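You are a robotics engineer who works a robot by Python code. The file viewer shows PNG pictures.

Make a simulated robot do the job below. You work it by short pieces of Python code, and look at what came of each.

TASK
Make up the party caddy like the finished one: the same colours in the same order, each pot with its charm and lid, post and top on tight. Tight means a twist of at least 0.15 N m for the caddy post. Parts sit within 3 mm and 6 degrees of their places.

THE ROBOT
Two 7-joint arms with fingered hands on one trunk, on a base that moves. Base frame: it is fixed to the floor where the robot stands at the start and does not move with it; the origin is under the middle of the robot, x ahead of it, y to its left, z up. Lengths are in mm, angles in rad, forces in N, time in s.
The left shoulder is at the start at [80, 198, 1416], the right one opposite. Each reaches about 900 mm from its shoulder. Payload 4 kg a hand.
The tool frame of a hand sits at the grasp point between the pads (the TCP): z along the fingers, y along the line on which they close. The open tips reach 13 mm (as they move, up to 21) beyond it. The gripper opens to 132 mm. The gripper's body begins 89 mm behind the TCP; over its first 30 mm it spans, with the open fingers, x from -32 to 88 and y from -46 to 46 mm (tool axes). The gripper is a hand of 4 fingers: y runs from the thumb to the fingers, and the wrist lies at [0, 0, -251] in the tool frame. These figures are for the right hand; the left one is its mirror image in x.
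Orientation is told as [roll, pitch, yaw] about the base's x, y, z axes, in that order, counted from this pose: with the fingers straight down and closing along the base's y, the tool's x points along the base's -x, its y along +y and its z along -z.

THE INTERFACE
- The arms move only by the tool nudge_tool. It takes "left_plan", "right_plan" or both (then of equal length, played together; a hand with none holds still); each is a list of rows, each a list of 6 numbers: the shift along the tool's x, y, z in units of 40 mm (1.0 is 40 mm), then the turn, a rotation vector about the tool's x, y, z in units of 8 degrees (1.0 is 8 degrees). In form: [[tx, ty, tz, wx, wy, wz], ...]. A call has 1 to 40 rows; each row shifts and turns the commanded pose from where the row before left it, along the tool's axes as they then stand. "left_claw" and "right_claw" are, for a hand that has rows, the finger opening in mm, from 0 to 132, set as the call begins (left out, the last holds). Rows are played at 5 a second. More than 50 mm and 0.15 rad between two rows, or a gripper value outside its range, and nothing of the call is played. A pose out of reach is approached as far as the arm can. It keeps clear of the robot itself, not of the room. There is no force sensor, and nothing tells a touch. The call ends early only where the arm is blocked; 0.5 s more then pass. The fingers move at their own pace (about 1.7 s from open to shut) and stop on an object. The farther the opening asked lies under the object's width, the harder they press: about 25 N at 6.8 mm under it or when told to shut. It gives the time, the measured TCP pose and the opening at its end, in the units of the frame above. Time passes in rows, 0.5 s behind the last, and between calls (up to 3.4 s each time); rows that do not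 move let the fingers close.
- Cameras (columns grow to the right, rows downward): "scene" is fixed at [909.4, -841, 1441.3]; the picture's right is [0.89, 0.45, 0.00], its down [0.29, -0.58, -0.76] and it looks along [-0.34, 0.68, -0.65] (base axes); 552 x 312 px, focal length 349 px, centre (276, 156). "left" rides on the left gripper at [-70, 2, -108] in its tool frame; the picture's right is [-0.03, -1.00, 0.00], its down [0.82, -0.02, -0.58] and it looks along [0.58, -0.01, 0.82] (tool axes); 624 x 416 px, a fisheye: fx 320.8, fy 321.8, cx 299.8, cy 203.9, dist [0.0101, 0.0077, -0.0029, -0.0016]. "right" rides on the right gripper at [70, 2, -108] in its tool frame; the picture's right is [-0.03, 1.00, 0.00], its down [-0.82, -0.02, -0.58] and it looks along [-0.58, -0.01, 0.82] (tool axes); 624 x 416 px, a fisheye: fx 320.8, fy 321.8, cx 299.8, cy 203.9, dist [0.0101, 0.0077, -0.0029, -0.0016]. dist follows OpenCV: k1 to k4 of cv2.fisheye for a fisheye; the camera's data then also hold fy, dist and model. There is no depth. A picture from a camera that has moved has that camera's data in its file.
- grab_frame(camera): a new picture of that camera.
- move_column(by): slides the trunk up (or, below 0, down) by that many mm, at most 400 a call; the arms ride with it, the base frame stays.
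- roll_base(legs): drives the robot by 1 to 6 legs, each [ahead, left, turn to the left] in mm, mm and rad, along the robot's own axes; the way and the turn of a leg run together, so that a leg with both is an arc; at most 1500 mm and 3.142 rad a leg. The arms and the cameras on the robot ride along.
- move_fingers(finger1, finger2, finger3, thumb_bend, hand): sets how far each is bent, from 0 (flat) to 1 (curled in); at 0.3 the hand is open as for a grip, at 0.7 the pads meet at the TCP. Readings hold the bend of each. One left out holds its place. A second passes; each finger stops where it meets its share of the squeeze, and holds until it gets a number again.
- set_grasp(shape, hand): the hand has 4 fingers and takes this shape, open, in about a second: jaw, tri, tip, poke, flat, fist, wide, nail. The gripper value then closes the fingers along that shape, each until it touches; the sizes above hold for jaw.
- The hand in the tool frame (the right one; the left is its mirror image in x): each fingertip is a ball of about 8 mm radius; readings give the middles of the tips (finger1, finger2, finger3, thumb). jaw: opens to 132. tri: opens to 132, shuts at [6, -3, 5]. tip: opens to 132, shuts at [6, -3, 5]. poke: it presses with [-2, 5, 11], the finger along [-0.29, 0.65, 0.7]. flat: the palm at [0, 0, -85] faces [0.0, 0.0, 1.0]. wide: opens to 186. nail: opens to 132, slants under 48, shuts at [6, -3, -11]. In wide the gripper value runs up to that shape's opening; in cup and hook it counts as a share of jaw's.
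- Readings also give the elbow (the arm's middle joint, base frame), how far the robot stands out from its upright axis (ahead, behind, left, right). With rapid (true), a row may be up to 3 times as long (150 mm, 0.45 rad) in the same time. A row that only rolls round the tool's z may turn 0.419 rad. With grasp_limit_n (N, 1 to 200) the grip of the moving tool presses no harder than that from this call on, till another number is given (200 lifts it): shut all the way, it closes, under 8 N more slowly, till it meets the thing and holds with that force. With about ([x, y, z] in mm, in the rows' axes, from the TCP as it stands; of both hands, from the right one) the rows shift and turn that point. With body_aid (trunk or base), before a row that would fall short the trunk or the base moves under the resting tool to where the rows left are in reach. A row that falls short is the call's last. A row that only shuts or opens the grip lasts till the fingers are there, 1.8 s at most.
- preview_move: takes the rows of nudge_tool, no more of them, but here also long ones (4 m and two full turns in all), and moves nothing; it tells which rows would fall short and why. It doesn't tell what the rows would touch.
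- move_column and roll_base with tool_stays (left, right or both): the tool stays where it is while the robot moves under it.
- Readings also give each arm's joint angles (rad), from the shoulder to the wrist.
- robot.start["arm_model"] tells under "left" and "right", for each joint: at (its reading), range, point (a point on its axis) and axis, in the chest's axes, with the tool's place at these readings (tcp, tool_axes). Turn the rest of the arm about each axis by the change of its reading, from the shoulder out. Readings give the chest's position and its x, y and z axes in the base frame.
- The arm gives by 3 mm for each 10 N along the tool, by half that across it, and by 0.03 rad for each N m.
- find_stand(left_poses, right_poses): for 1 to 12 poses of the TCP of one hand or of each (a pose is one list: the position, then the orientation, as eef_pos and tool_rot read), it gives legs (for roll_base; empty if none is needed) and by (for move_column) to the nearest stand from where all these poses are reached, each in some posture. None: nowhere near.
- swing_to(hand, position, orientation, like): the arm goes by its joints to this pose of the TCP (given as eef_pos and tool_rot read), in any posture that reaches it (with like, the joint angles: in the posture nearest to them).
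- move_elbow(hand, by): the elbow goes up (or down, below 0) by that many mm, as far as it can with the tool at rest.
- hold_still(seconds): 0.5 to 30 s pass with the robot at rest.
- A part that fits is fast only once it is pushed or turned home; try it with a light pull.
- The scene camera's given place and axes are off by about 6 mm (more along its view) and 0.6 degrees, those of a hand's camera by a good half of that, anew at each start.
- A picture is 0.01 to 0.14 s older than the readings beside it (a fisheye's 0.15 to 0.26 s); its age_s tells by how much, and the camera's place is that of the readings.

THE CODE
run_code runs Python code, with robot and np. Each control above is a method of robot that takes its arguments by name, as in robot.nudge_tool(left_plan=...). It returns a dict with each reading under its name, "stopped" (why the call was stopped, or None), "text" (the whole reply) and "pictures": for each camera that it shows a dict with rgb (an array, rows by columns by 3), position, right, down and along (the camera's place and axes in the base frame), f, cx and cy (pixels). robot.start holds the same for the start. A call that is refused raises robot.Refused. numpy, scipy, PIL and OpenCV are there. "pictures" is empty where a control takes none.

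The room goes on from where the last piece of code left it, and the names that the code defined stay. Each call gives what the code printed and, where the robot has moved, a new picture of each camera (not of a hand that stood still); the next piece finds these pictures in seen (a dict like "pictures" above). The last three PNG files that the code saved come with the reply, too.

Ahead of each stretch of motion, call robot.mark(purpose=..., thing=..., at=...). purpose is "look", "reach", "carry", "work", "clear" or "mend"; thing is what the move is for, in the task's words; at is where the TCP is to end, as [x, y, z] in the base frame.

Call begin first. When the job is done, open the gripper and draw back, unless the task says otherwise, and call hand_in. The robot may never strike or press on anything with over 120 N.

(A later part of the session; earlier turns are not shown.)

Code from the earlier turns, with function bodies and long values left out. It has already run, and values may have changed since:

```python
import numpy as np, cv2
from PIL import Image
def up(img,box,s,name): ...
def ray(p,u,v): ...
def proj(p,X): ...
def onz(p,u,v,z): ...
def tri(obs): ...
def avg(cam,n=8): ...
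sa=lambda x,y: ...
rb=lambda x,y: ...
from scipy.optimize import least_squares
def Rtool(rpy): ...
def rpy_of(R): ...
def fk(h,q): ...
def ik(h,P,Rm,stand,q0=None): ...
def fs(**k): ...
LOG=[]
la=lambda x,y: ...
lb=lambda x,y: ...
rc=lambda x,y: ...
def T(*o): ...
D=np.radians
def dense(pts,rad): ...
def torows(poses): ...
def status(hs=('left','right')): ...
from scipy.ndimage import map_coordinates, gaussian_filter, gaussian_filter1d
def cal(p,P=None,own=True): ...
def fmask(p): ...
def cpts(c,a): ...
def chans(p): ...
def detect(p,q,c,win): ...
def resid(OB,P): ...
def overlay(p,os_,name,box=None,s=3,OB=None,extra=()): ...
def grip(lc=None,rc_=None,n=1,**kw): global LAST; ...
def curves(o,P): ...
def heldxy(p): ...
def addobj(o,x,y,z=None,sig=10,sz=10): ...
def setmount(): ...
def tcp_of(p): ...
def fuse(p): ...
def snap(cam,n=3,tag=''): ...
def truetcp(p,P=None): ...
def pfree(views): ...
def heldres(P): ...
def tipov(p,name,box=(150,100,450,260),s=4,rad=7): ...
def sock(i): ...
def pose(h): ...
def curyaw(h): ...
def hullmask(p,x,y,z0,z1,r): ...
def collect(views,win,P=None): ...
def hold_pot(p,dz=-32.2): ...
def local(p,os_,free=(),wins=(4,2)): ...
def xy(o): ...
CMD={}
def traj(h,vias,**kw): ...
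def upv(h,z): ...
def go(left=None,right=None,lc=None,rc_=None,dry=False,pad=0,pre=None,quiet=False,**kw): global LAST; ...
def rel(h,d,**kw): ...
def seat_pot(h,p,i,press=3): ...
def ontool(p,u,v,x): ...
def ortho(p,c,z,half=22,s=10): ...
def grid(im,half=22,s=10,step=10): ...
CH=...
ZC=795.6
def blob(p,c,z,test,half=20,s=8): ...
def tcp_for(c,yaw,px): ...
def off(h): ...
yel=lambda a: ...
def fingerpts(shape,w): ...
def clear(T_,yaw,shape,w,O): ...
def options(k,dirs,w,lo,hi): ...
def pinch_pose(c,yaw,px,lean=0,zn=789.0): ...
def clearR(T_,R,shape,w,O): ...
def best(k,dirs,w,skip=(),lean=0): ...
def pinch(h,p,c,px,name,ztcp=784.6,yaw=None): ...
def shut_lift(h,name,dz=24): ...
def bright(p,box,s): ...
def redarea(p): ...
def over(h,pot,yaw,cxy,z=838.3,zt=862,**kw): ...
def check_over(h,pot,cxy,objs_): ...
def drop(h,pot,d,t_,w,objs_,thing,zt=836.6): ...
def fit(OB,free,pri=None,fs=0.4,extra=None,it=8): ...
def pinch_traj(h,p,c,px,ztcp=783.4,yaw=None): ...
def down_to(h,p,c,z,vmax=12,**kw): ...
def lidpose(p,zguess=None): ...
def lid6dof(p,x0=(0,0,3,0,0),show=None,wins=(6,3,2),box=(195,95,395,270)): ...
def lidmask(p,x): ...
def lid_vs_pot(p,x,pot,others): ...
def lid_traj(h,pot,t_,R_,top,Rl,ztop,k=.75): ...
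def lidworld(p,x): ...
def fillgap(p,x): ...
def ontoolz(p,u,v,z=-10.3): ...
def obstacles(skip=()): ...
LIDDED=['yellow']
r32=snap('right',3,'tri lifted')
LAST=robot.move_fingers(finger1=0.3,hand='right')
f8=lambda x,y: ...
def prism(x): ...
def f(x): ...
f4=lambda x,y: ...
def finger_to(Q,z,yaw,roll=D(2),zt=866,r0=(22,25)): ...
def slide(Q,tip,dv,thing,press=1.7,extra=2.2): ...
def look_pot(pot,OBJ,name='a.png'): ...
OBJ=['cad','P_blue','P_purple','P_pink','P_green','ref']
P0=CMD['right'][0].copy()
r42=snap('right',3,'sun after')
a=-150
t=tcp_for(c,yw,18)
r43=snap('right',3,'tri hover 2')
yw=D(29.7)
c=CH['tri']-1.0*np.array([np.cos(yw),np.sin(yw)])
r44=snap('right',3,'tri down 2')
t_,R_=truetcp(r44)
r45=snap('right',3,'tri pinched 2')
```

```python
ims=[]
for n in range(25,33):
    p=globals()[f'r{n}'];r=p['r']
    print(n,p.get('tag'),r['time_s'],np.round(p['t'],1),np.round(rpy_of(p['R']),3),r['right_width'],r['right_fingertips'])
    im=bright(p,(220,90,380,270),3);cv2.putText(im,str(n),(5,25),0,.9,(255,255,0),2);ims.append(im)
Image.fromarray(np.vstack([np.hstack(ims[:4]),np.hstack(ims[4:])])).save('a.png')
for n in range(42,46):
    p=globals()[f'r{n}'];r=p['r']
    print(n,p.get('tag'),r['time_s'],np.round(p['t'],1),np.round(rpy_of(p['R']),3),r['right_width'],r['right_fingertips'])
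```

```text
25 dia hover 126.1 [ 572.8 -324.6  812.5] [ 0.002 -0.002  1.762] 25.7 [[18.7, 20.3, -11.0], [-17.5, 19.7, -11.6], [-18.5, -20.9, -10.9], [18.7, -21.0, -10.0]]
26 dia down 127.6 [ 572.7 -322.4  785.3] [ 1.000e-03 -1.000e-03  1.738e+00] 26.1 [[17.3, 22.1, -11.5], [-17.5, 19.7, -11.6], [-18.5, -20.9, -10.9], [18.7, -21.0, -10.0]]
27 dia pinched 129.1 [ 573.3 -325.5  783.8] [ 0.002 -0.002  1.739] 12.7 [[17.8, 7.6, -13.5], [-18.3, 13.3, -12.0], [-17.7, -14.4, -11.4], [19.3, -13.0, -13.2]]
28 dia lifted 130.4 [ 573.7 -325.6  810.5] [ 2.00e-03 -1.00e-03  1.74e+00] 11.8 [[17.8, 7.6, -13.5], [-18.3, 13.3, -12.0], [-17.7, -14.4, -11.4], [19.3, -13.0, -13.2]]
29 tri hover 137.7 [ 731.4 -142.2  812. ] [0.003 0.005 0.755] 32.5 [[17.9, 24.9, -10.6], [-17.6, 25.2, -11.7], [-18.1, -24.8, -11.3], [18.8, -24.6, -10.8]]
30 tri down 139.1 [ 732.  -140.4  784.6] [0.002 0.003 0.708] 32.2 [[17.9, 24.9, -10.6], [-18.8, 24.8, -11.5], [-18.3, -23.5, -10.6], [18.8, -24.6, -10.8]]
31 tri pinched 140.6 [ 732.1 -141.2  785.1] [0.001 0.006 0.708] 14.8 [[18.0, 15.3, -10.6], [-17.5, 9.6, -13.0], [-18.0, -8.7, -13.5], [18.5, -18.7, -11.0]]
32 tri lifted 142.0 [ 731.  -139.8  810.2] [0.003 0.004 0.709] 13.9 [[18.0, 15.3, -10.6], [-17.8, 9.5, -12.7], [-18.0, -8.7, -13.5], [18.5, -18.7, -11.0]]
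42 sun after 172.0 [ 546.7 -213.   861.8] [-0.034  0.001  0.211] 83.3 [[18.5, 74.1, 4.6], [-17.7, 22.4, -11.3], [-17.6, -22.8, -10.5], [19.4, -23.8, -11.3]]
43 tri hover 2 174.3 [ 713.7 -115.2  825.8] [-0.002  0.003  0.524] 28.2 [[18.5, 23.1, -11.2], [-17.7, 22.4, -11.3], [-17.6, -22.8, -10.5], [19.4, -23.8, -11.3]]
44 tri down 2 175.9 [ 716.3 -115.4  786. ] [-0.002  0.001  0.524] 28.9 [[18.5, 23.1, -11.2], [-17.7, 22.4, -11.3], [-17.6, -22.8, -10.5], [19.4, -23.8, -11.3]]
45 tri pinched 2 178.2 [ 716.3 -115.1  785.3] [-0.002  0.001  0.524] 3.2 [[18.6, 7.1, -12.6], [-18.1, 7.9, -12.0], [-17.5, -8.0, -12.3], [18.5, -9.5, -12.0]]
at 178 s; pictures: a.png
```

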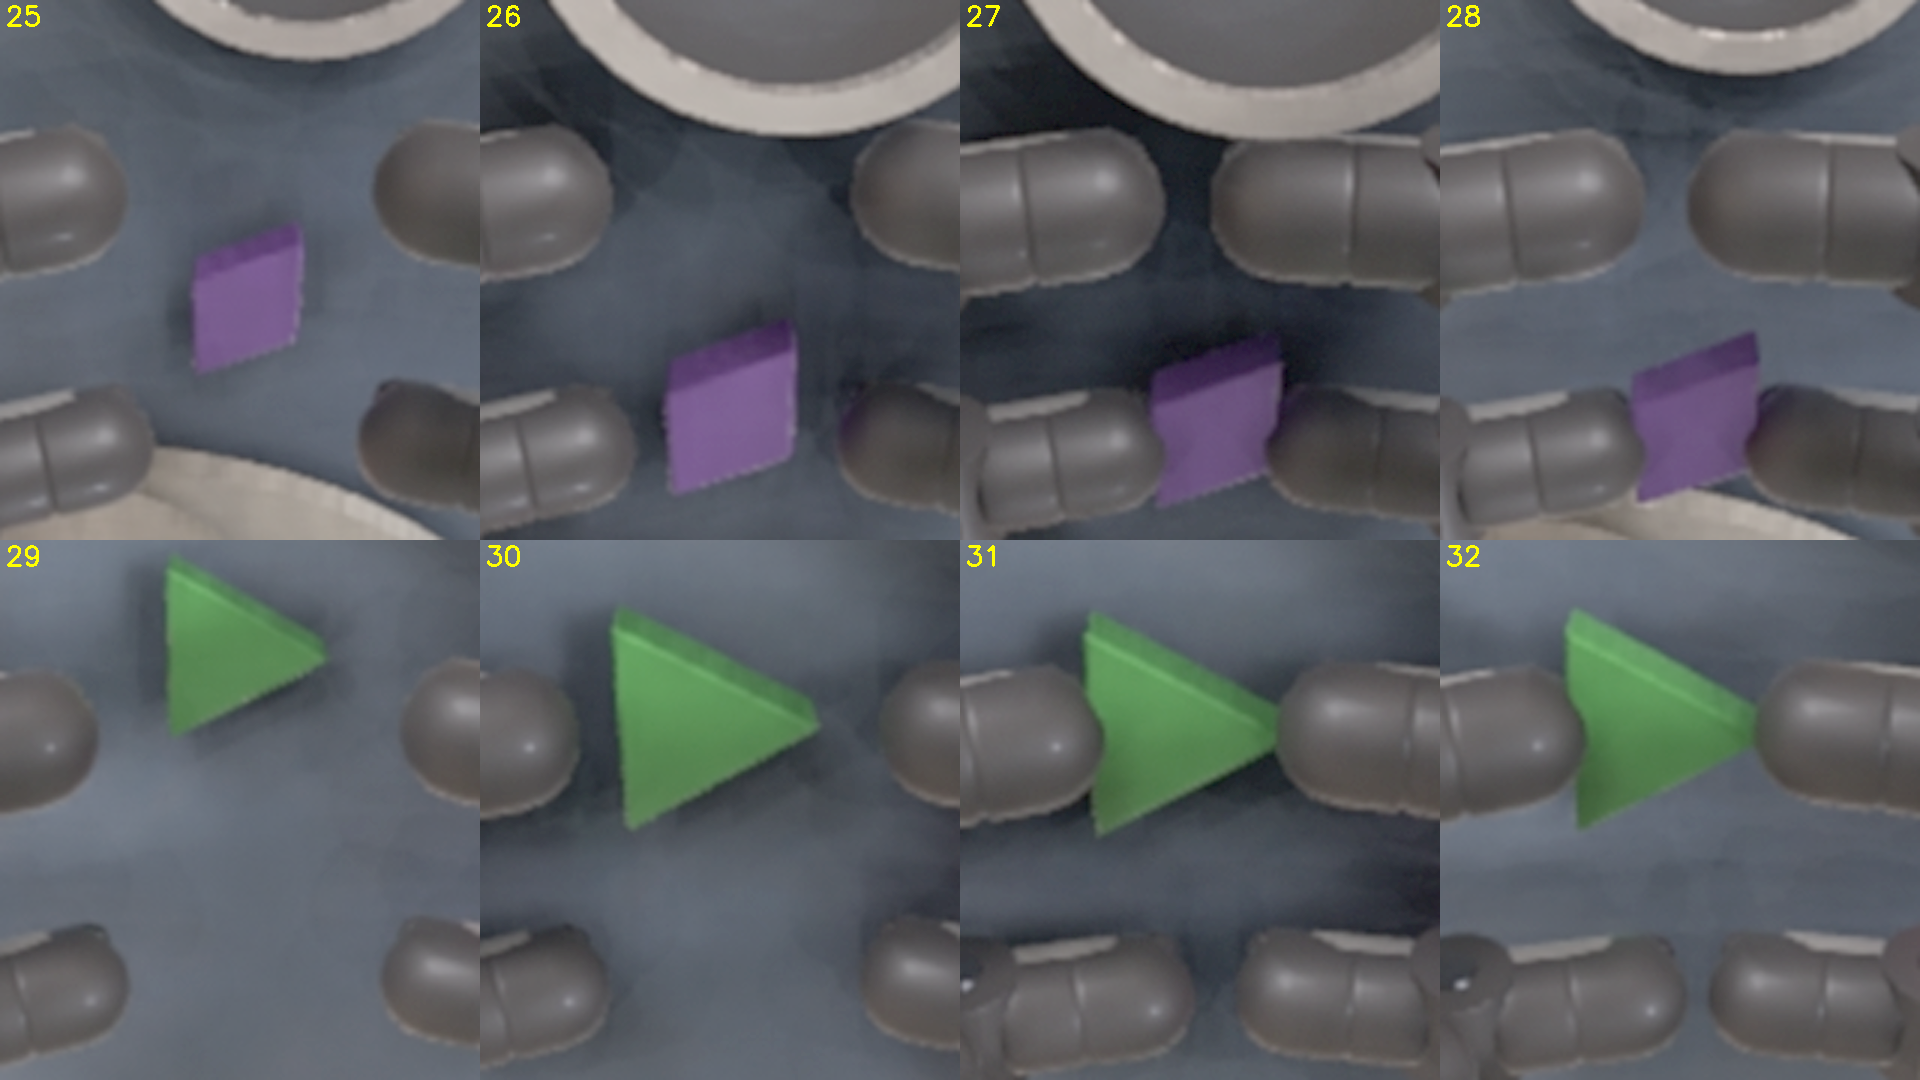

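```python
print(type(LOG),len(LOG))
L_=LOG if isinstance(LOG,list) else list(LOG.values())
for i,p in enumerate(L_):
    if p['cam']!='scene' and p['r']['time_s']>85 and p['r']['time_s']<150: print(i,p['cam'],p.get('tag'),p['r']['time_s'],np.round(p['t'],0),p['r'][p['cam']+'_width'],p['r'][p['cam']+'_fingertips'])
```

```text
<class 'list'> 108
50 left over yellow 85.9 [ 623. -141.  837.] 8.6 [[-17.9, 16.4, -10.9], [18.2, 6.7, -10.8], [17.4, -5.6, -11.5], [-18.0, -16.7, -10.6]]
51 left dropped yellow 88.2 [ 621. -141.  836.] 32.0 [[-18.0, 24.1, -10.5], [18.5, 24.3, -10.4], [17.9, -23.3, -11.0], [-18.7, -23.7, -10.9]]
52 left lid4 hover 92.5 [788. -90. 841.] 125.5 [[-17.5, 72.2, 6.2], [18.8, 72.2, 5.9], [17.9, -71.9, 5.7], [-18.8, -72.1, 6.6]]
53 right sun hover 92.5 [ 725. -276.  812.] 34.2 [[18.1, 24.7, -10.8], [-18.2, 25.1, -10.9], [-17.8, -25.4, -10.7], [18.1, -24.7, -10.2]]
54 right sun down 94.7 [ 724. -276.  787.] 34.3 [[18.1, 24.7, -10.8], [-18.2, 25.1, -10.9], [-17.8, -25.4, -10.7], [19.4, -25.1, -10.3]]
55 left around lid4 94.7 [787. -92. 802.] 55.6 [[-17.4, 34.8, 5.5], [18.1, 33.9, 5.4], [17.3, -33.9, 4.7], [-19.1, -37.1, 4.2]]
56 right sun pinched 97.5 [ 724. -276.  785.] 20.6 [[18.7, 17.7, -10.5], [-17.6, 14.6, -13.0], [-16.2, -15.2, -13.1], [19.2, -19.9, -11.7]]
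57 left lid4 held 97.5 [786. -92. 803.] 39.3 [[-18.1, 24.8, 4.2], [17.9, 26.2, 4.0], [17.6, -26.4, 3.6], [-20.3, -24.5, 3.6]]
58 right sun lifted 99.2 [ 724. -277.  810.] 19.9 [[17.4, 18.4, -11.1], [-17.6, 14.6, -13.0], [-17.6, -15.0, -11.7], [19.5, -21.0, -10.9]]
59 left lid4 lifted 99.2 [787. -92. 832.] 38.8 [[-18.1, 24.8, 4.2], [17.9, 26.2, 4.0], [17.6, -26.4, 3.6], [-20.2, -23.9, 4.7]]
60 left lid over yellow 101.7 [ 634. -125.  858.] 0.0 [[-16.9, 6.4, 5.8], [17.4, 4.9, 5.3], [18.1, -4.6, 4.4], [-17.7, -4.7, 5.1]]
62 right sun wait 101.7 [ 724. -277.  810.] 19.9 [[17.4, 18.4, -11.1], [-17.6, 14.6, -13.0], [-17.6, -15.0, -11.7], [19.5, -21.0, -10.9]]
63 left lid4 hover 2 103.7 [785. -96. 826.] 61.9 [[-17.8, 39.1, 6.3], [18.2, 39.5, 4.8], [17.2, -37.7, 4.7], [-18.6, -38.8, 5.8]]
64 left around lid4 2 105.0 [785. -99. 803.] 62.2 [[-18.4, 39.7, 4.8], [18.2, 39.5, 4.8], [17.5, -38.6, 4.8], [-18.6, -38.8, 5.8]]
65 left lid4 gripped 2 107.6 [ 784. -100.  802.] 31.7 [[-17.9, 27.6, 3.7], [18.3, 33.4, 4.0], [18.0, -23.8, 3.5], [-19.0, -13.5, 4.5]]
66 left lid4 lifted 2 108.9 [784. -99. 824.] 31.1 [[-18.1, 27.4, 4.6], [17.9, 33.9, 4.6], [17.4, -25.0, 3.2], [-18.2, -14.8, 3.9]]
67 left lid over yellow 2 111.2 [ 631. -118.  854.] 30.9 [[-19.1, 27.6, 4.9], [17.9, 33.9, 4.6], [18.0, -25.2, 2.6], [-18.2, -14.8, 3.9]]
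68 left lid on yellow 112.7 [ 632. -118.  840.] 30.9 [[-19.1, 27.6, 4.9], [17.9, 33.9, 4.6], [18.0, -25.2, 2.6], [-18.2, -14.8, 3.9]]
69 left lid pressed 113.8 [ 632. -118.  839.] 31.0 [[-18.1, 26.0, 4.1], [17.8, 31.9, 5.0], [17.1, -23.6, 1.7], [-19.1, -12.8, 4.3]]
70 left lid pulled 115.1 [ 632. -117.  843.] 30.9 [[-17.9, 24.2, 4.4], [17.8, 31.9, 5.0], [17.1, -23.6, 1.7], [-19.1, -14.1, 4.3]]
71 left lid6 hover 121.7 [725.  89. 827.] 58.2 [[-17.9, 36.6, 5.5], [18.3, 37.0, 5.3], [17.8, -36.5, 5.1], [-19.1, -37.2, 5.1]]
72 right over blue 121.7 [ 516. -123.  839.] 18.6 [[18.5, 18.9, -9.7], [-17.7, 14.7, -11.0], [-18.5, -15.8, -11.6], [18.1, -20.1, -10.2]]
73 right dropped blue 123.8 [ 519. -124.  836.] 31.8 [[17.3, 24.7, -11.1], [-18.4, 23.5, -11.0], [-17.6, -24.3, -11.6], [19.4, -23.7, -11.3]]
74 right dia hover 126.1 [ 573. -325.  813.] 25.7 [[18.7, 20.3, -11.0], [-17.5, 19.7, -11.6], [-18.5, -20.9, -10.9], [18.7, -21.0, -10.0]]
75 right dia down 127.6 [ 573. -322.  785.] 26.1 [[17.3, 22.1, -11.5], [-17.5, 19.7, -11.6], [-18.5, -20.9, -10.9], [18.7, -21.0, -10.0]]
76 right dia pinched 129.1 [ 573. -325.  784.] 12.7 [[17.8, 7.6, -13.5], [-18.3, 13.3, -12.0], [-17.7, -14.4, -11.4], [19.3, -13.0, -13.2]]
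77 right dia lifted 130.4 [ 574. -326.  810.] 11.8 [[17.8, 7.6, -13.5], [-18.3, 13.3, -12.0], [-17.7, -14.4, -11.4], [19.3, -13.0, -13.2]]
78 right over green 133.2 [ 554. -109.  840.] 11.8 [[17.8, 7.6, -13.5], [-18.3, 13.3, -12.0], [-17.7, -14.4, -11.4], [19.3, -13.0, -13.2]]
79 right dropped green 135.2 [ 557. -111.  834.] 23.8 [[18.4, 20.0, -10.5], [-17.8, 19.9, -11.3], [-18.5, -20.6, -10.9], [18.3, -19.6, -10.6]]
80 right tri hover 137.7 [ 731. -142.  812.] 32.5 [[17.9, 24.9, -10.6], [-17.6, 25.2, -11.7], [-18.1, -24.8, -11.3], [18.8, -24.6, -10.8]]
81 right tri down 139.1 [ 732. -140.  785.] 32.2 [[17.9, 24.9, -10.6], [-18.8, 24.8, -11.5], [-18.3, -23.5, -10.6], [18.8, -24.6, -10.8]]
82 right tri pinched 140.6 [ 732. -141.  785.] 14.8 [[18.0, 15.3, -10.6], [-17.5, 9.6, -13.0], [-18.0, -8.7, -13.5], [18.5, -18.7, -11.0]]
83 right tri lifted 142.0 [ 731. -140.  810.] 13.9 [[18.0, 15.3, -10.6], [-17.8, 9.5, -12.7], [-18.0, -8.7, -13.5], [18.5, -18.7, -11.0]]
84 right over purple 144.7 [ 532. -197.  838.] 10.9 [[17.4, 13.8, -10.8], [-18.3, 14.4, -11.3], [-17.7, -12.4, -11.2], [18.3, -14.0, -11.9]]
86 left lid6 hover b 144.7 [725.  89. 827.] 58.2 [[-17.9, 36.6, 5.5], [18.3, 37.0, 5.3], [17.8, -36.5, 5.1], [-19.1, -37.2, 5.1]]
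87 right tri on plate 146.6 [ 695. -160.  847.] 29.4 [[18.4, 23.2, -11.2], [-17.7, 22.4, -11.3], [-17.6, -22.8, -10.5], [19.4, -23.8, -11.3]]
88 right one finger 147.9 [ 695. -159.  847.] 38.8 [[18.0, 30.7, -8.2], [-17.7, 22.4, -11.3], [-17.6, -22.8, -10.5], [19.4, -23.8, -11.3]]
at 178 s; pictures: none, as the robot has not moved
```

```python
ims=[]
for i,box in[(56,(255,115,345,185)),(58,(255,115,345,185)),(62,(255,115,345,185)),(72,(255,115,345,185)),(76,(260,195,350,265)),(77,(260,195,350,265)),(78,(260,195,350,265)),(84,(255,115,345,185)),(81,(255,110,345,190)),(82,(255,110,345,190)),(83,(255,110,345,190)),(84,(260,190,350,270))]:
    im=bright(LOG[i],box,5)[:350];cv2.putText(im,f"{i} t={LOG[i]['r']['time_s']}",(5,25),0,.8,(255,255,0),2);ims.append(im)
Image.fromarray(np.vstack([np.hstack(ims[:4]),np.hstack(ims[4:8]),np.hstack(ims[8:])])).save('a.png')
```

```text
at 178 s; pictures: a.png
```

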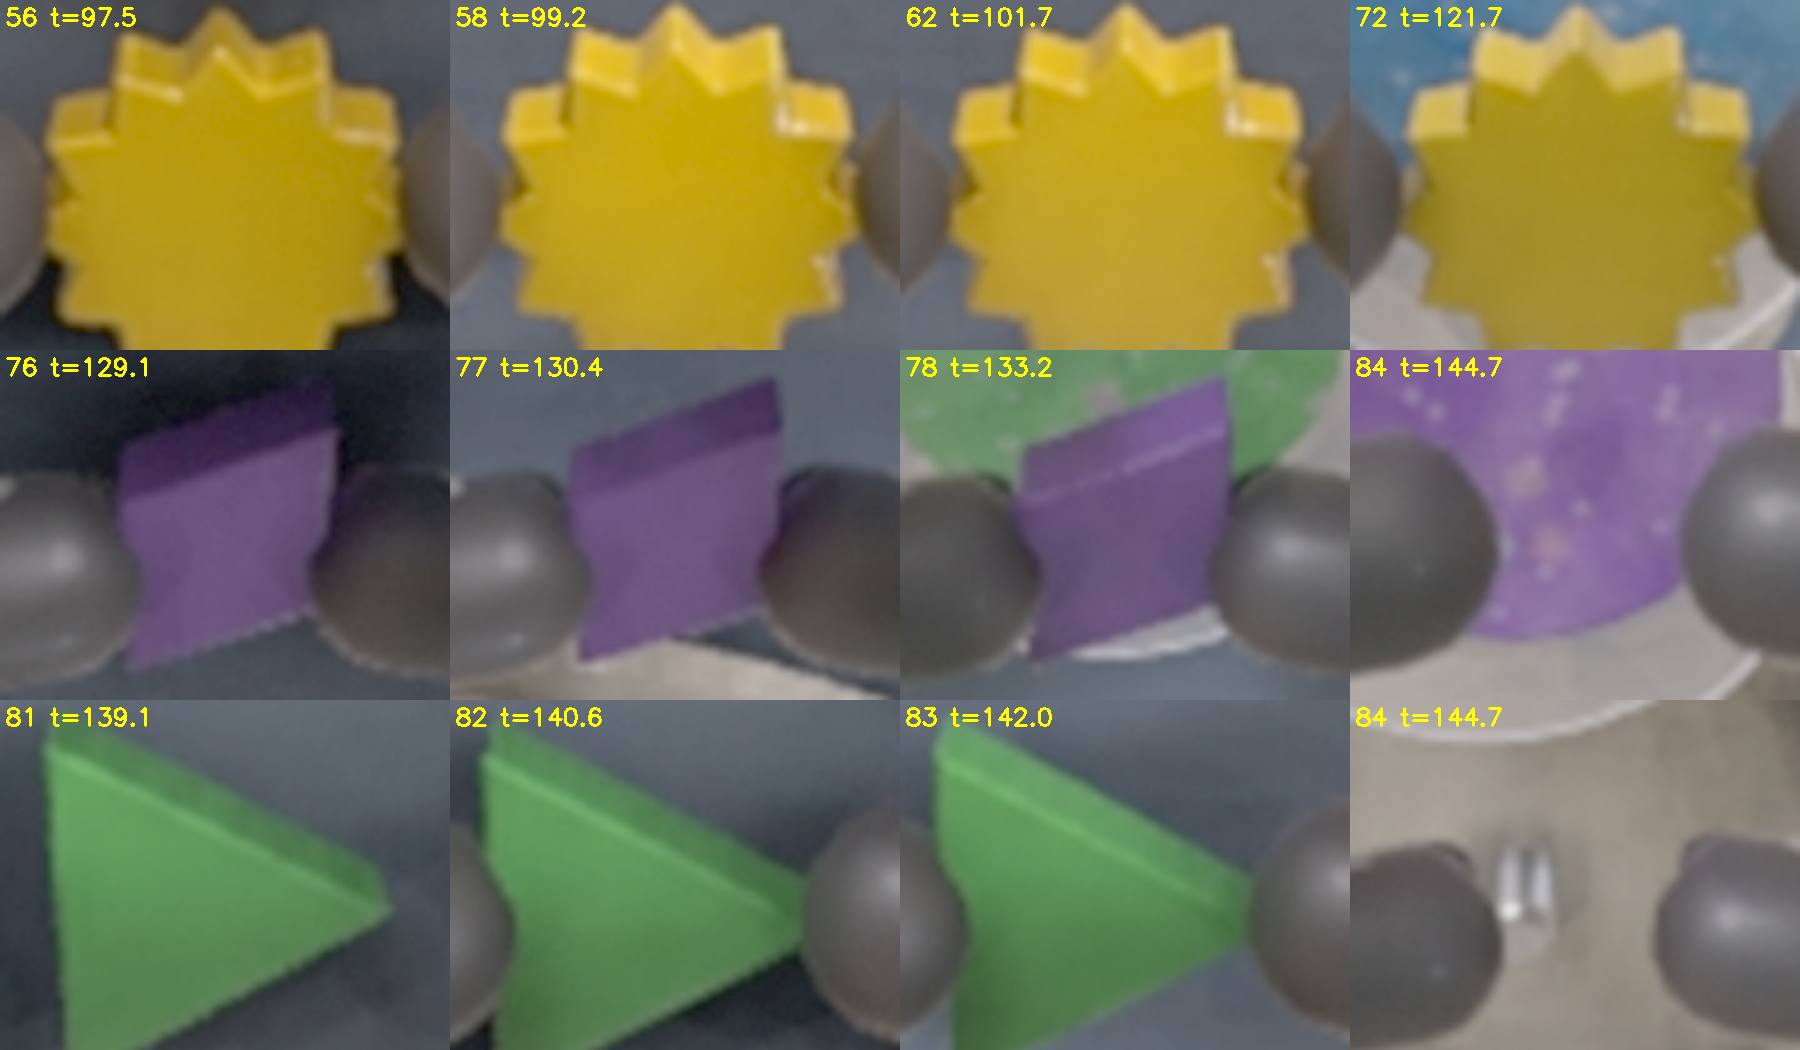

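```python
import linecache
ks_=[k for k in linecache.cache if not k.endswith('.py') or 'piece' in k or 'code' in k]
print(ks_[-5:],len(ks_))
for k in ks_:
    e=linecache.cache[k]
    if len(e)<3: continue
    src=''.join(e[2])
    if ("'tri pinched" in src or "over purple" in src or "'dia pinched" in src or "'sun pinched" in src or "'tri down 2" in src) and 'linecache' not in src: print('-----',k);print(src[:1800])
```

```text
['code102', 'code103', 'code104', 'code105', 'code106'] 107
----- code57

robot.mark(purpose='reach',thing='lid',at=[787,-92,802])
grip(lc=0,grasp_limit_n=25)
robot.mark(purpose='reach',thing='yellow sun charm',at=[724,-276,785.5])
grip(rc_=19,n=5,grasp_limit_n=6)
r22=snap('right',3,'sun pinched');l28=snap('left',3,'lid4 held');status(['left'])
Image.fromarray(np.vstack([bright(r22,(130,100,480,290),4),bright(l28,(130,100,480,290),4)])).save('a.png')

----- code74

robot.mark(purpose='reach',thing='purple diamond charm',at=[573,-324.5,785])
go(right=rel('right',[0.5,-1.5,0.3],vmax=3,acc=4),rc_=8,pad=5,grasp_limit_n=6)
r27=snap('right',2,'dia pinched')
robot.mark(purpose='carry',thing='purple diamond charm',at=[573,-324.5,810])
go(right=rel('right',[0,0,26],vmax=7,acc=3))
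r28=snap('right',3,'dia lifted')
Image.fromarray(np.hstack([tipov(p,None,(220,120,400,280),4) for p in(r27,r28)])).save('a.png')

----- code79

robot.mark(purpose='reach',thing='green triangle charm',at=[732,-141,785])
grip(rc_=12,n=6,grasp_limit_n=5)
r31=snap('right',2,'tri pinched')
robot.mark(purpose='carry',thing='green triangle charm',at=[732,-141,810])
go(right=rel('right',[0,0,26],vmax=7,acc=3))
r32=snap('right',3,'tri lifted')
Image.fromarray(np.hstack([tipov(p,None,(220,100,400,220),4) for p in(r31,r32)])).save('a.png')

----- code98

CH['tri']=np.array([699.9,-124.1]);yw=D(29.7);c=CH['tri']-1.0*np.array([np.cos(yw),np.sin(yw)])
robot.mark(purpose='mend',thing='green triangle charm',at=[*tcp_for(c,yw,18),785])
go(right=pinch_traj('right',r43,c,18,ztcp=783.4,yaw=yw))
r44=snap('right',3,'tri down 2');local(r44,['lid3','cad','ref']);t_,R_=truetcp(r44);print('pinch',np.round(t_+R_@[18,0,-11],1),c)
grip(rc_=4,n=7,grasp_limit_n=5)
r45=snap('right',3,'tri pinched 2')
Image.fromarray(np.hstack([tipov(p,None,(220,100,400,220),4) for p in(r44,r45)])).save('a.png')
at 178 s; pictures: none, as the robot has not moved
```

```python
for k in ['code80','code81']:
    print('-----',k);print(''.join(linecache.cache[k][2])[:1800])
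print(r45['r']['text'])
print(r32['r']['text'])
```

```text
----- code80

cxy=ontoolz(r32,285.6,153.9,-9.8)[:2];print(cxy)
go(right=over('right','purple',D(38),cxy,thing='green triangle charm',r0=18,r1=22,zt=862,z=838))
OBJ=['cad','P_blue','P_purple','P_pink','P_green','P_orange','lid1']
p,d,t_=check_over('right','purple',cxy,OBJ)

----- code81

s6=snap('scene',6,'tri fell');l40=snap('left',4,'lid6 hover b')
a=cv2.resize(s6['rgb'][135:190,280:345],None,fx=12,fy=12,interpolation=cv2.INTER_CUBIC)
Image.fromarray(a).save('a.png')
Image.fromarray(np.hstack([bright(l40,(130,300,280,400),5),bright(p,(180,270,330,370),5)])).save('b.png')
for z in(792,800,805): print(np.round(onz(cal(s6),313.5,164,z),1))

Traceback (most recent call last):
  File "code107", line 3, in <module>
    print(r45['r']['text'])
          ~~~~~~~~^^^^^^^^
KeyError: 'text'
at 178 s; pictures: none, as the robot has not moved
```

```python
def toolortho(p,c,z=-9.8,half=22,s=9):
    g=(np.arange(2*half*s)+.5)/s-half;A,B=np.meshgrid(-g,g,indexing='ij')
    X=p['t']+np.c_[c[0]+A.ravel(),c[1]+B.ravel(),np.full(A.size,z)]@p['R'].T
    uv=proj(cal(p,own=False),X).astype(np.float32).reshape(*A.shape,2)
    im=(255*(cv2.remap(p['rgb'],uv[...,0],uv[...,1],cv2.INTER_CUBIC)/255.)**.6).astype(np.uint8)
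    for k in range(-20,21,5):
        v=int((half+k)*s);im[v,::6]=255;im[::6,v]=255
    return im
for i in range(36,51): p=LOG[i];print(i,p['cam'],p.get('tag'),p['r']['time_s'],p['r'].get(p['cam']+'_fingertips'))
ims=[]
for i,c in[(58,(18,0)),(77,(-18,0)),(83,(18,0)),(107,(3,0)),(50,(-18,0)),(49,(-18,0)),(44,(-18,0)),(42,(-18,0))]:
    p=LOG[i]
    im=toolortho(p,c) if p['cam']!='scene' else np.zeros((396,396,3),np.uint8);cv2.putText(im,f"{i}",(5,25),0,.8,(255,255,0),2);ims.append(im)
Image.fromarray(np.vstack([np.hstack(ims[:4]),np.hstack(ims[4:8])])).save('a.png')
```

```text
36 left white low nail 58.7 [[-18.2, 25.8, -10.9], [17.7, 26.0, -11.0], [17.8, -25.7, -11.3], [-18.0, -27.0, -10.9]]
37 scene  58.7 None
38 left white down 60.5 [[-17.9, 25.6, -10.8], [17.7, 26.0, -11.0], [17.8, -25.7, -11.3], [-18.2, -26.4, -10.4]]
39 left white pinched 61.4 [[-18.2, 15.6, -10.6], [18.0, 18.7, -11.2], [18.2, -18.9, -10.2], [-18.6, -18.7, -11.3]]
40 left white lifted 63.1 [[-17.7, 4.5, -10.9], [18.0, 18.1, -12.7], [18.0, -18.0, -10.8], [-19.0, -7.7, -10.5]]
41 left white over orange 68.0 [[-17.7, 4.5, -10.9], [18.0, 18.1, -12.7], [18.4, -18.0, -11.7], [-19.0, -7.7, -10.5]]
42 right wait 68.0 [[18.3, 34.9, 5.5], [-18.3, 34.3, 4.9], [-18.3, -35.3, 4.6], [19.6, -34.7, 4.7]]
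43 left white dropped 71.0 [[-18.4, 25.1, -10.9], [17.6, 25.3, -10.7], [18.3, -23.9, -10.9], [-17.2, -25.6, -10.5]]
44 left heart hover 74.1 [[-18.4, 25.1, -10.9], [17.6, 25.3, -10.7], [18.3, -23.9, -10.9], [-17.2, -25.6, -10.5]]
45 left heart down 75.2 [[-18.4, 25.1, -10.9], [17.6, 25.3, -10.7], [18.3, -23.9, -10.9], [-17.2, -25.6, -10.5]]
46 left red heart charm lifted 77.6 [[-18.1, 7.2, -9.9], [18.6, 6.2, -9.3], [17.4, -7.3, -10.4], [-18.7, -6.3, -10.3]]
47 left heart down 2 80.3 [[-17.3, 24.5, -11.7], [18.4, 23.9, -11.3], [17.9, -24.4, -11.3], [-18.6, -25.2, -11.0]]
48 left heart pinched 81.6 [[-17.9, 16.4, -10.9], [17.6, 9.8, -11.2], [18.3, -10.0, -10.6], [-17.8, -19.6, -11.7]]
49 left heart lifted 82.9 [[-17.9, 16.4, -10.9], [18.0, 5.5, -10.9], [17.4, -5.6, -11.5], [-18.0, -16.7, -10.6]]
50 left over yellow 85.9 [[-17.9, 16.4, -10.9], [18.2, 6.7, -10.8], [17.4, -5.6, -11.5], [-18.0, -16.7, -10.6]]
at 178 s; pictures: a.png
```

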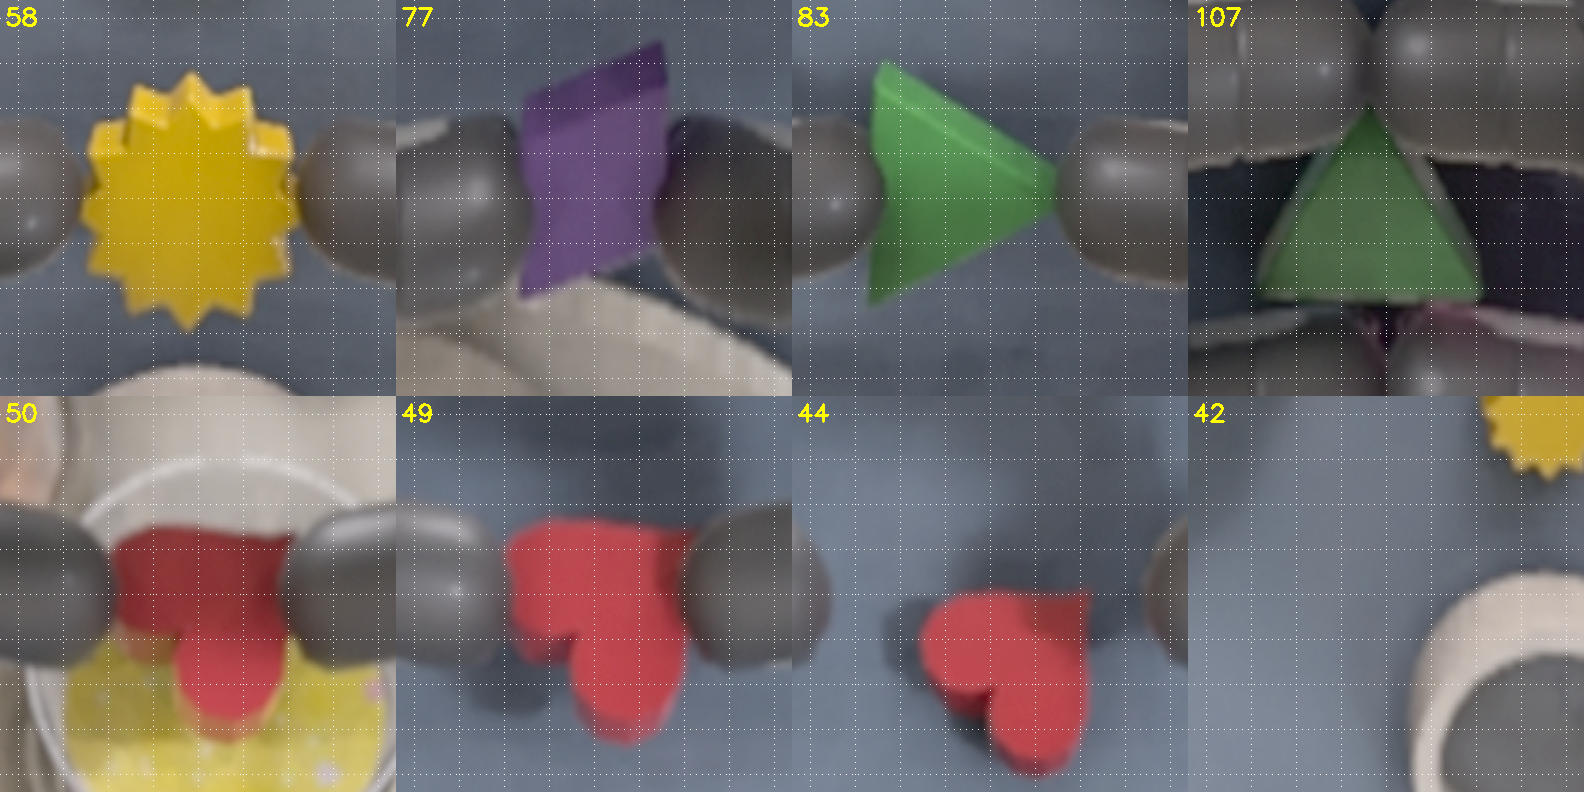

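```python
def tool_uv(p,X):
    return proj(cal(p,own=False),p['t']+np.atleast_2d(X)@p['R'].T)
def polyfit_tool(p,x0,z,verts,edges,chan,skip=None,show=None,c=(18,0)):
    """fit (x,y,angle,scale) of a polygon's top face; verts in its own frame"""
    im=p['rgb'].astype(float);g=chan(im);x=np.array(x0,float)
    def V(x):
        a=D(x[2]);return np.array(x[:2])+x[3]*np.array(verts)@np.array([[np.cos(a),np.sin(a)],[-np.sin(a),np.cos(a)]])
    for win in(1.8,.8,.8):
        v=V(x);ob=[]
        for (i,j,u0,u1) in edges:
            e=v[j]-v[i];nrm=np.array([e[1],-e[0]])/np.linalg.norm(e);nrm*=np.sign(nrm@((v[i]+v[j])/2-x[:2]))
            for u in np.linspace(u0,u1,12):
                P_=v[i]+u*e
                if skip is not None and skip(P_): continue
                s=np.arange(-win-.8,win+.81,.05);uv=tool_uv(p,np.c_[P_+s[:,None]*nrm,np.full(len(s),z)])
                pr=map_coordinates(g,[uv[:,1],uv[:,0]],order=3,prefilter=True,mode='nearest')
                d=-gaussian_filter1d(pr,5,order=1);k=np.argmax(d[16:-16])+16
                ob.append((i,j,*(P_+s[k]*nrm)))
        ob=np.array(ob)
        def f(x):
            v=V(x);a=v[ob[:,0].astype(int)];b=v[ob[:,1].astype(int)];e=b-a;e/=np.linalg.norm(e,axis=1)[:,None];w=ob[:,2:]-a
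            return np.r_[e[:,0]*w[:,1]-e[:,1]*w[:,0],(x[3]-x0[3])*30]
        r_=least_squares(f,x,loss='cauchy',f_scale=.15);x=r_.x
    o=toolortho(p,c,z,s=14)
    tf=lambda P_:(int(round((P_[1]-c[1]+22)*14)),int(round((22-(P_[0]-c[0]))*14)))
    for P_ in ob[:,2:]: cv2.circle(o,tf(P_),1,(255,255,0),-1)
    for P_ in V(x): cv2.circle(o,tf(P_),2,(255,0,0),-1)
    return x,V(x),o
TV=14.2*np.array([[np.cos(a),np.sin(a)] for a in D(np.array([0,120,240]))])
green=lambda im:im[...,1]-.5*(im[...,0]+im[...,2])
def ballrow(p,y0,y1,xc=18,z=-11.3):
    """mid x of the silhouette of a finger between y0 and y1"""
    g=p['rgb'].astype(float);out=[]
    for y in np.linspace(y0,y1,7):
        s=np.arange(-12,12.01,.05);uv=tool_uv(p,np.c_[xc+s,np.full(len(s),y),np.full(len(s),z)])
        pr=np.stack([map_coordinates(g[...,k],[uv[:,1],uv[:,0]],order=1) for k in range(3)],1)
        d=np.linalg.norm(gaussian_filter1d(pr,6,order=1,axis=0),axis=1)
        a=np.argmax(d*((s<-6)&(s>-11)));b=np.argmax(d*((s>6)&(s<11)));out.append((xc+s[a],xc+s[b]))
    o=np.median(out,0);return np.round([o.mean(),(o[1]-o[0])/2],2)
ims=[]
for i in(81,82,83):
    p=LOG[i];t=p['r']['right_fingertips']
    x,v,o=polyfit_tool(p,[18,-3.5,90,1],-9.8,TV,[(0,1,.2,.9),(1,2,.05,.25),(1,2,.75,.9)],green);ims.append(o)
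    print(i,np.round(x,2),'tip',np.round(v[0],2),'basemid',np.round((v[1]+v[2])/2,2),'f1',ballrow(p,t[0][1]-1,t[0][1]+2),'th',ballrow(p,t[3][1]+1,t[3][1]-2))
Image.fromarray(np.hstack(ims)).save('a.png')
x,v,o=polyfit_tool(r45,[-.9,-1.8,0,1],-10.2,TV,[(1,2,.1,.9),(0,1,.8,.97),(2,0,.03,.2)],green,c=(3,0));print(np.round(x,2));Image.fromarray(o).save('b.png')
```

```text
81 [18.2  -5.1  90.26  1.  ] tip [18.13  9.1 ] basemid [ 18.23 -12.2 ] f1 [18.23  8.98] th [18.45  8.95]
82 [17.1  -6.26 91.39  1.  ] tip [16.76  7.93] basemid [ 17.28 -13.36] f1 [16.55  7.45] th [18.53  9.13]
83 [17.53 -6.14 91.45  1.  ] tip [17.17  8.06] basemid [ 17.71 -13.24] f1 [18.93  8.53] th [19.08  8.63]
[-0.28 -1.96  0.28  1.05]
at 178 s; pictures: a.png, b.png
```

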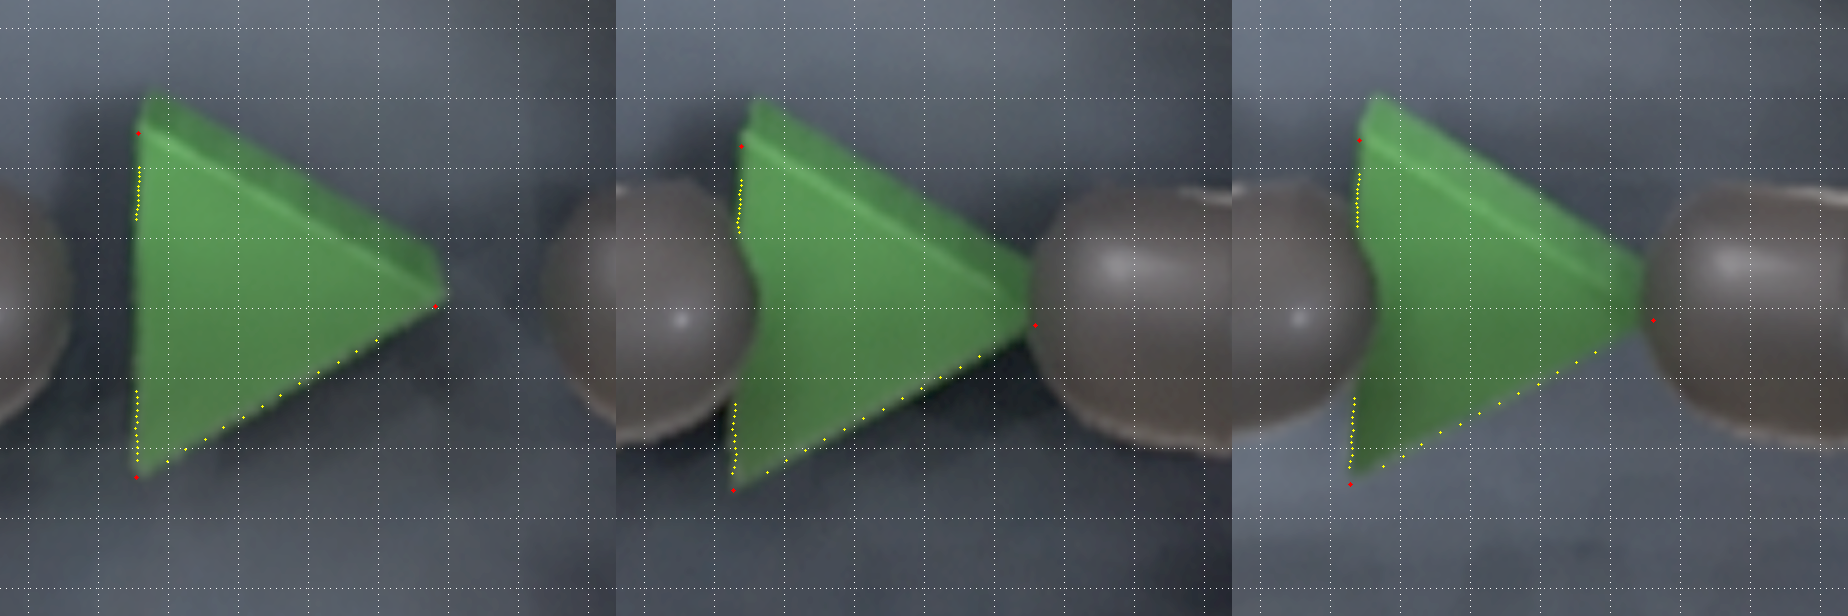

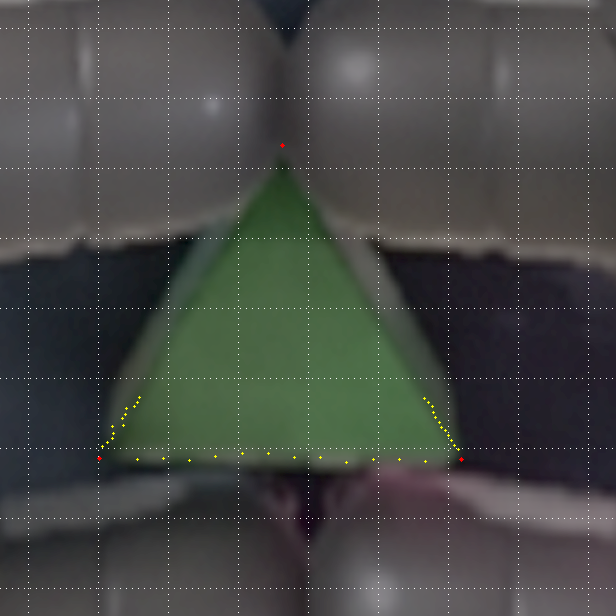

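```python
TV=14.8*np.array([[np.cos(a),np.sin(a)] for a in D(np.array([0,120,240]))])
T_=np.array([735.9,-113.3,784.7])
robot.mark(purpose='mend',thing='green triangle charm',at=[float(x) for x in T_])
go(right=traj('right',[upv('right',805),[T_[0],T_[1],805],T_],yaw=D(-.6),rad=7,vmax=10,acc=5,rot=(12,-12),vend=(5,3.5)),rc_=29,grasp_limit_n=5)
r46=snap('right',4,'tri down 3');p=r46;t=p['r']['right_fingertips']
x,v,o=polyfit_tool(p,[18,-4.7,90,1],-9.8,TV,[(0,1,.1,.9),(1,2,.1,.9)],green)
print(np.round(x,2),'tip',np.round(v[0],2),'basemid',np.round((v[1]+v[2])/2,2),np.round(p['t'],1))
x2,v2,o2=polyfit_tool(LOG[81],[18,-5,90,1],-9.8,TV,[(0,1,.1,.9),(1,2,.1,.9)],green);print(np.round(x2,2),np.round(v2[0],2))
Image.fromarray(np.hstack([o,o2])).save('a.png')
```

```text
9 rows; err {'right': [-1.4, 1.2, 0.4]}
right [734.5, -112.1, 785.1] [-0.004, 0.006, -0.007] w 28.4 tips [[17.4, 21.7, -11.2], [-18.2, 23.0, -10.8], [-17.4, -21.7, -10.9], [18.8, -22.5, -11.2]] q [-0.393, 0.414, 0.45, 0.799, 2.452, 2.047, 1.407]
t 180.3 chest z 1281.5 stopped None
[19.27 -4.62 89.5   1.  ] tip [19.4  10.18] basemid [ 19.2  -12.02] [ 734.6 -112.   785.3]
[18.71 -4.8  90.02  1.  ] [18.71 10.  ]
at 180 s; pictures: scene, right, a.png
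```

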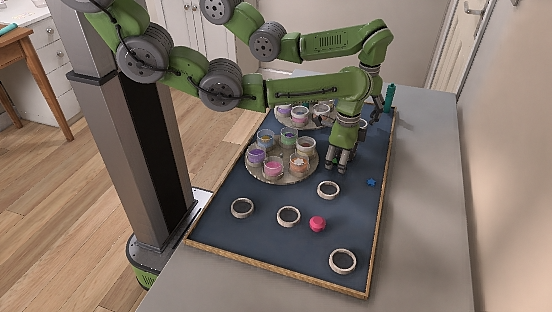

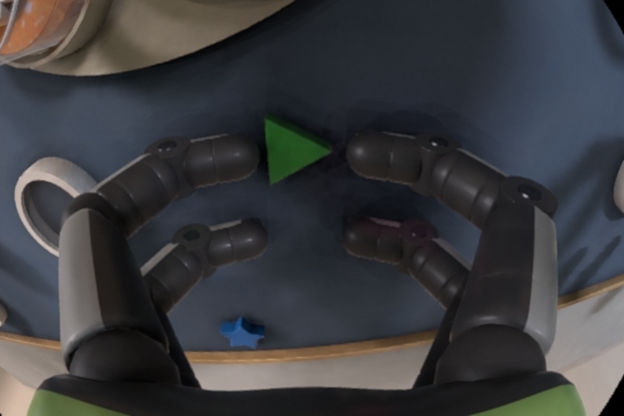

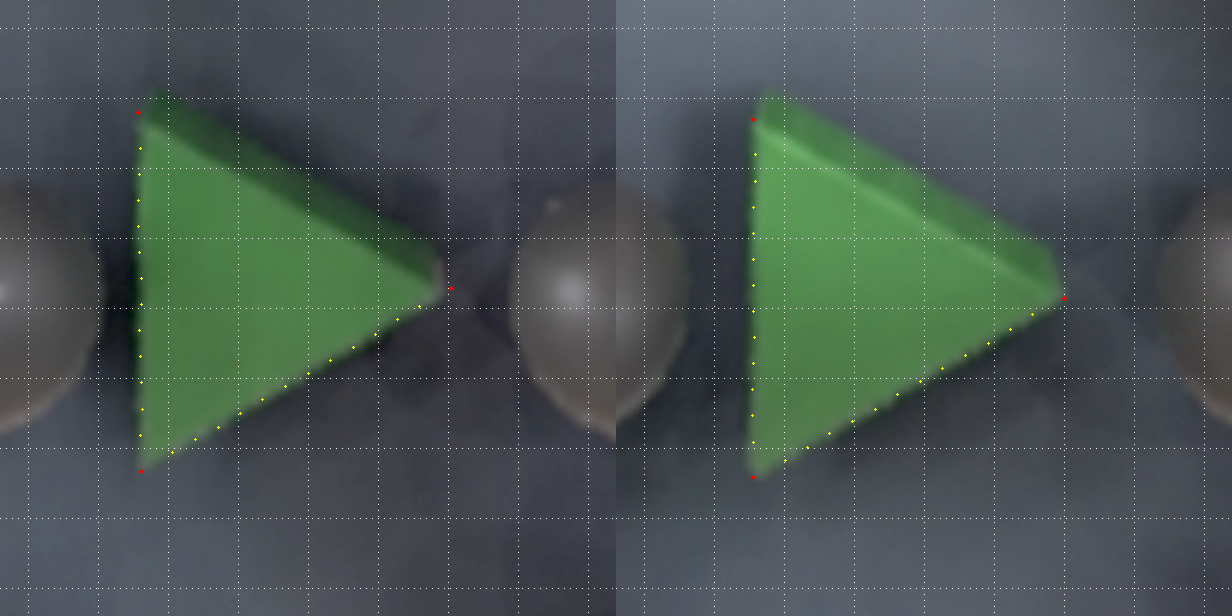

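```python
robot.mark(purpose='mend',thing='green triangle charm',at=[735,-113,784.5])
go(right=rel('right',[-.8,0,-.6],vmax=3,acc=4),rc_=24,grasp_limit_n=5)
r47=snap('right',4,'tri near 3');p=r47
x,v,o=polyfit_tool(p,[18,-4.7,90,1],-9.8,TV,[(0,1,.1,.9),(1,2,.1,.25),(1,2,.75,.9)],green)
print(np.round(x,2),'tip',np.round(v[0],2),'basemid',np.round((v[1]+v[2])/2,2),np.round(p['t'],1))
Image.fromarray(np.hstack([o,toolortho(LOG[82],(18,0),s=14),toolortho(LOG[83],(18,0),s=14)])).save('a.png')
```

```text
1 rows; err {'right': [-1.2, 0.3, -0.5]}
right [733.9, -113.0, 783.6] [-0.004, 0.006, -0.007] w 25.1 tips [[17.8, 18.0, -13.0], [-17.7, 16.9, -13.4], [-18.1, -17.0, -12.9], [18.5, -19.8, -13.2]] q [-0.393, 0.41, 0.449, 0.803, 2.456, 2.044, 1.408]
t 181.0 chest z 1281.5 stopped None
[16.43 -4.17 89.4   1.  ] tip [16.59 10.63] basemid [ 16.36 -11.57] [ 733.5 -113.5  784.3]
at 181 s; pictures: scene, right, a.png
```

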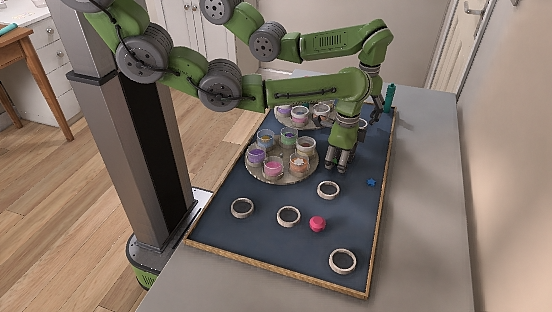

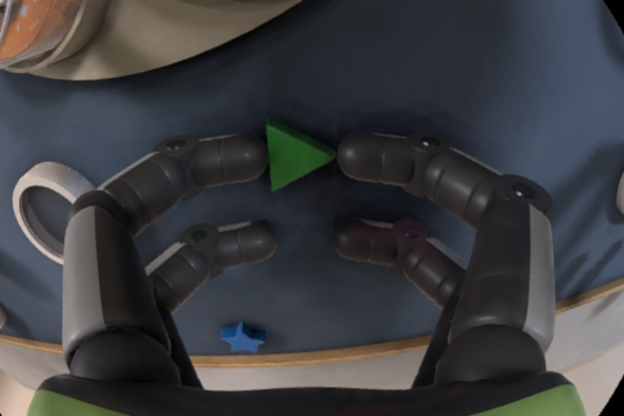

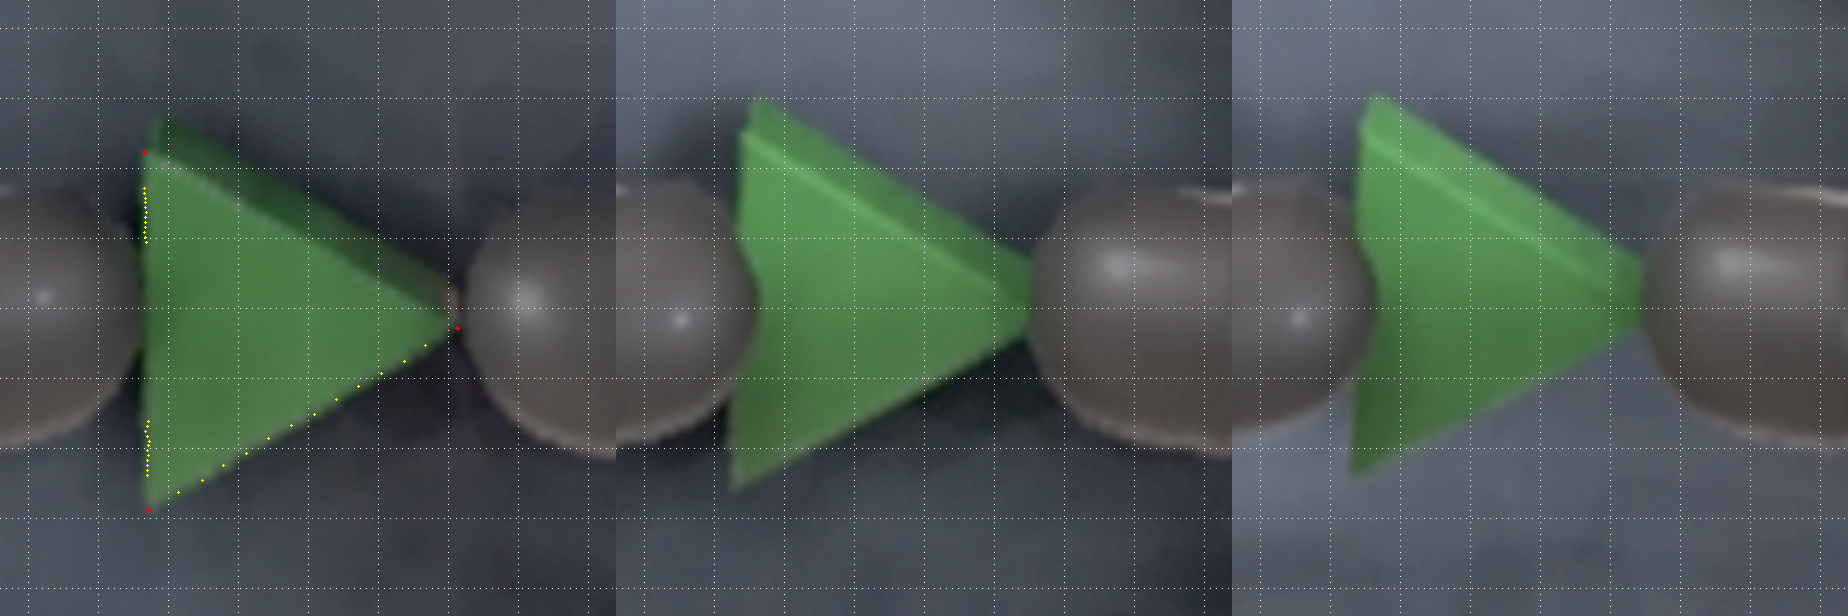

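```python
robot.mark(purpose='mend',thing='green triangle charm',at=[734.5,-113,784.5])
go(right=rel('right',[.6,0,.2],vmax=3,acc=4))
r48=snap('right',4,'tri near 3b');p=r48
x,v,o=polyfit_tool(p,[17,-4.2,90,1],-9.8,TV,[(0,1,.1,.9),(1,2,.1,.25),(1,2,.75,.9)],green)
print(np.round(x,2),'tip',np.round(v[0],2),'basemid',np.round((v[1]+v[2])/2,2),np.round(p['t'],1))
Image.fromarray(np.hstack([toolortho(r47,(18,0),s=14,half=28),toolortho(r48,(18,0),s=14,half=28)])).save('a.png')
```

```text
1 rows; err {'right': [-1.3, 1.3, 0.3]}
right [734.4, -112.0, 784.6] [-0.004, 0.006, -0.007] w 20.4 tips [[18.3, 18.4, -11.4], [-18.2, 16.7, -12.1], [-17.7, -16.8, -12.6], [19.0, -17.3, -10.9]] q [-0.393, 0.412, 0.449, 0.799, 2.456, 2.046, 1.408]
t 181.7 chest z 1281.5 stopped None
[16.54 -4.02 90.81  1.  ] tip [16.33 10.78] basemid [ 16.64 -11.42] [ 734.2 -112.3  784.8]
at 182 s; pictures: scene, right, a.png
```

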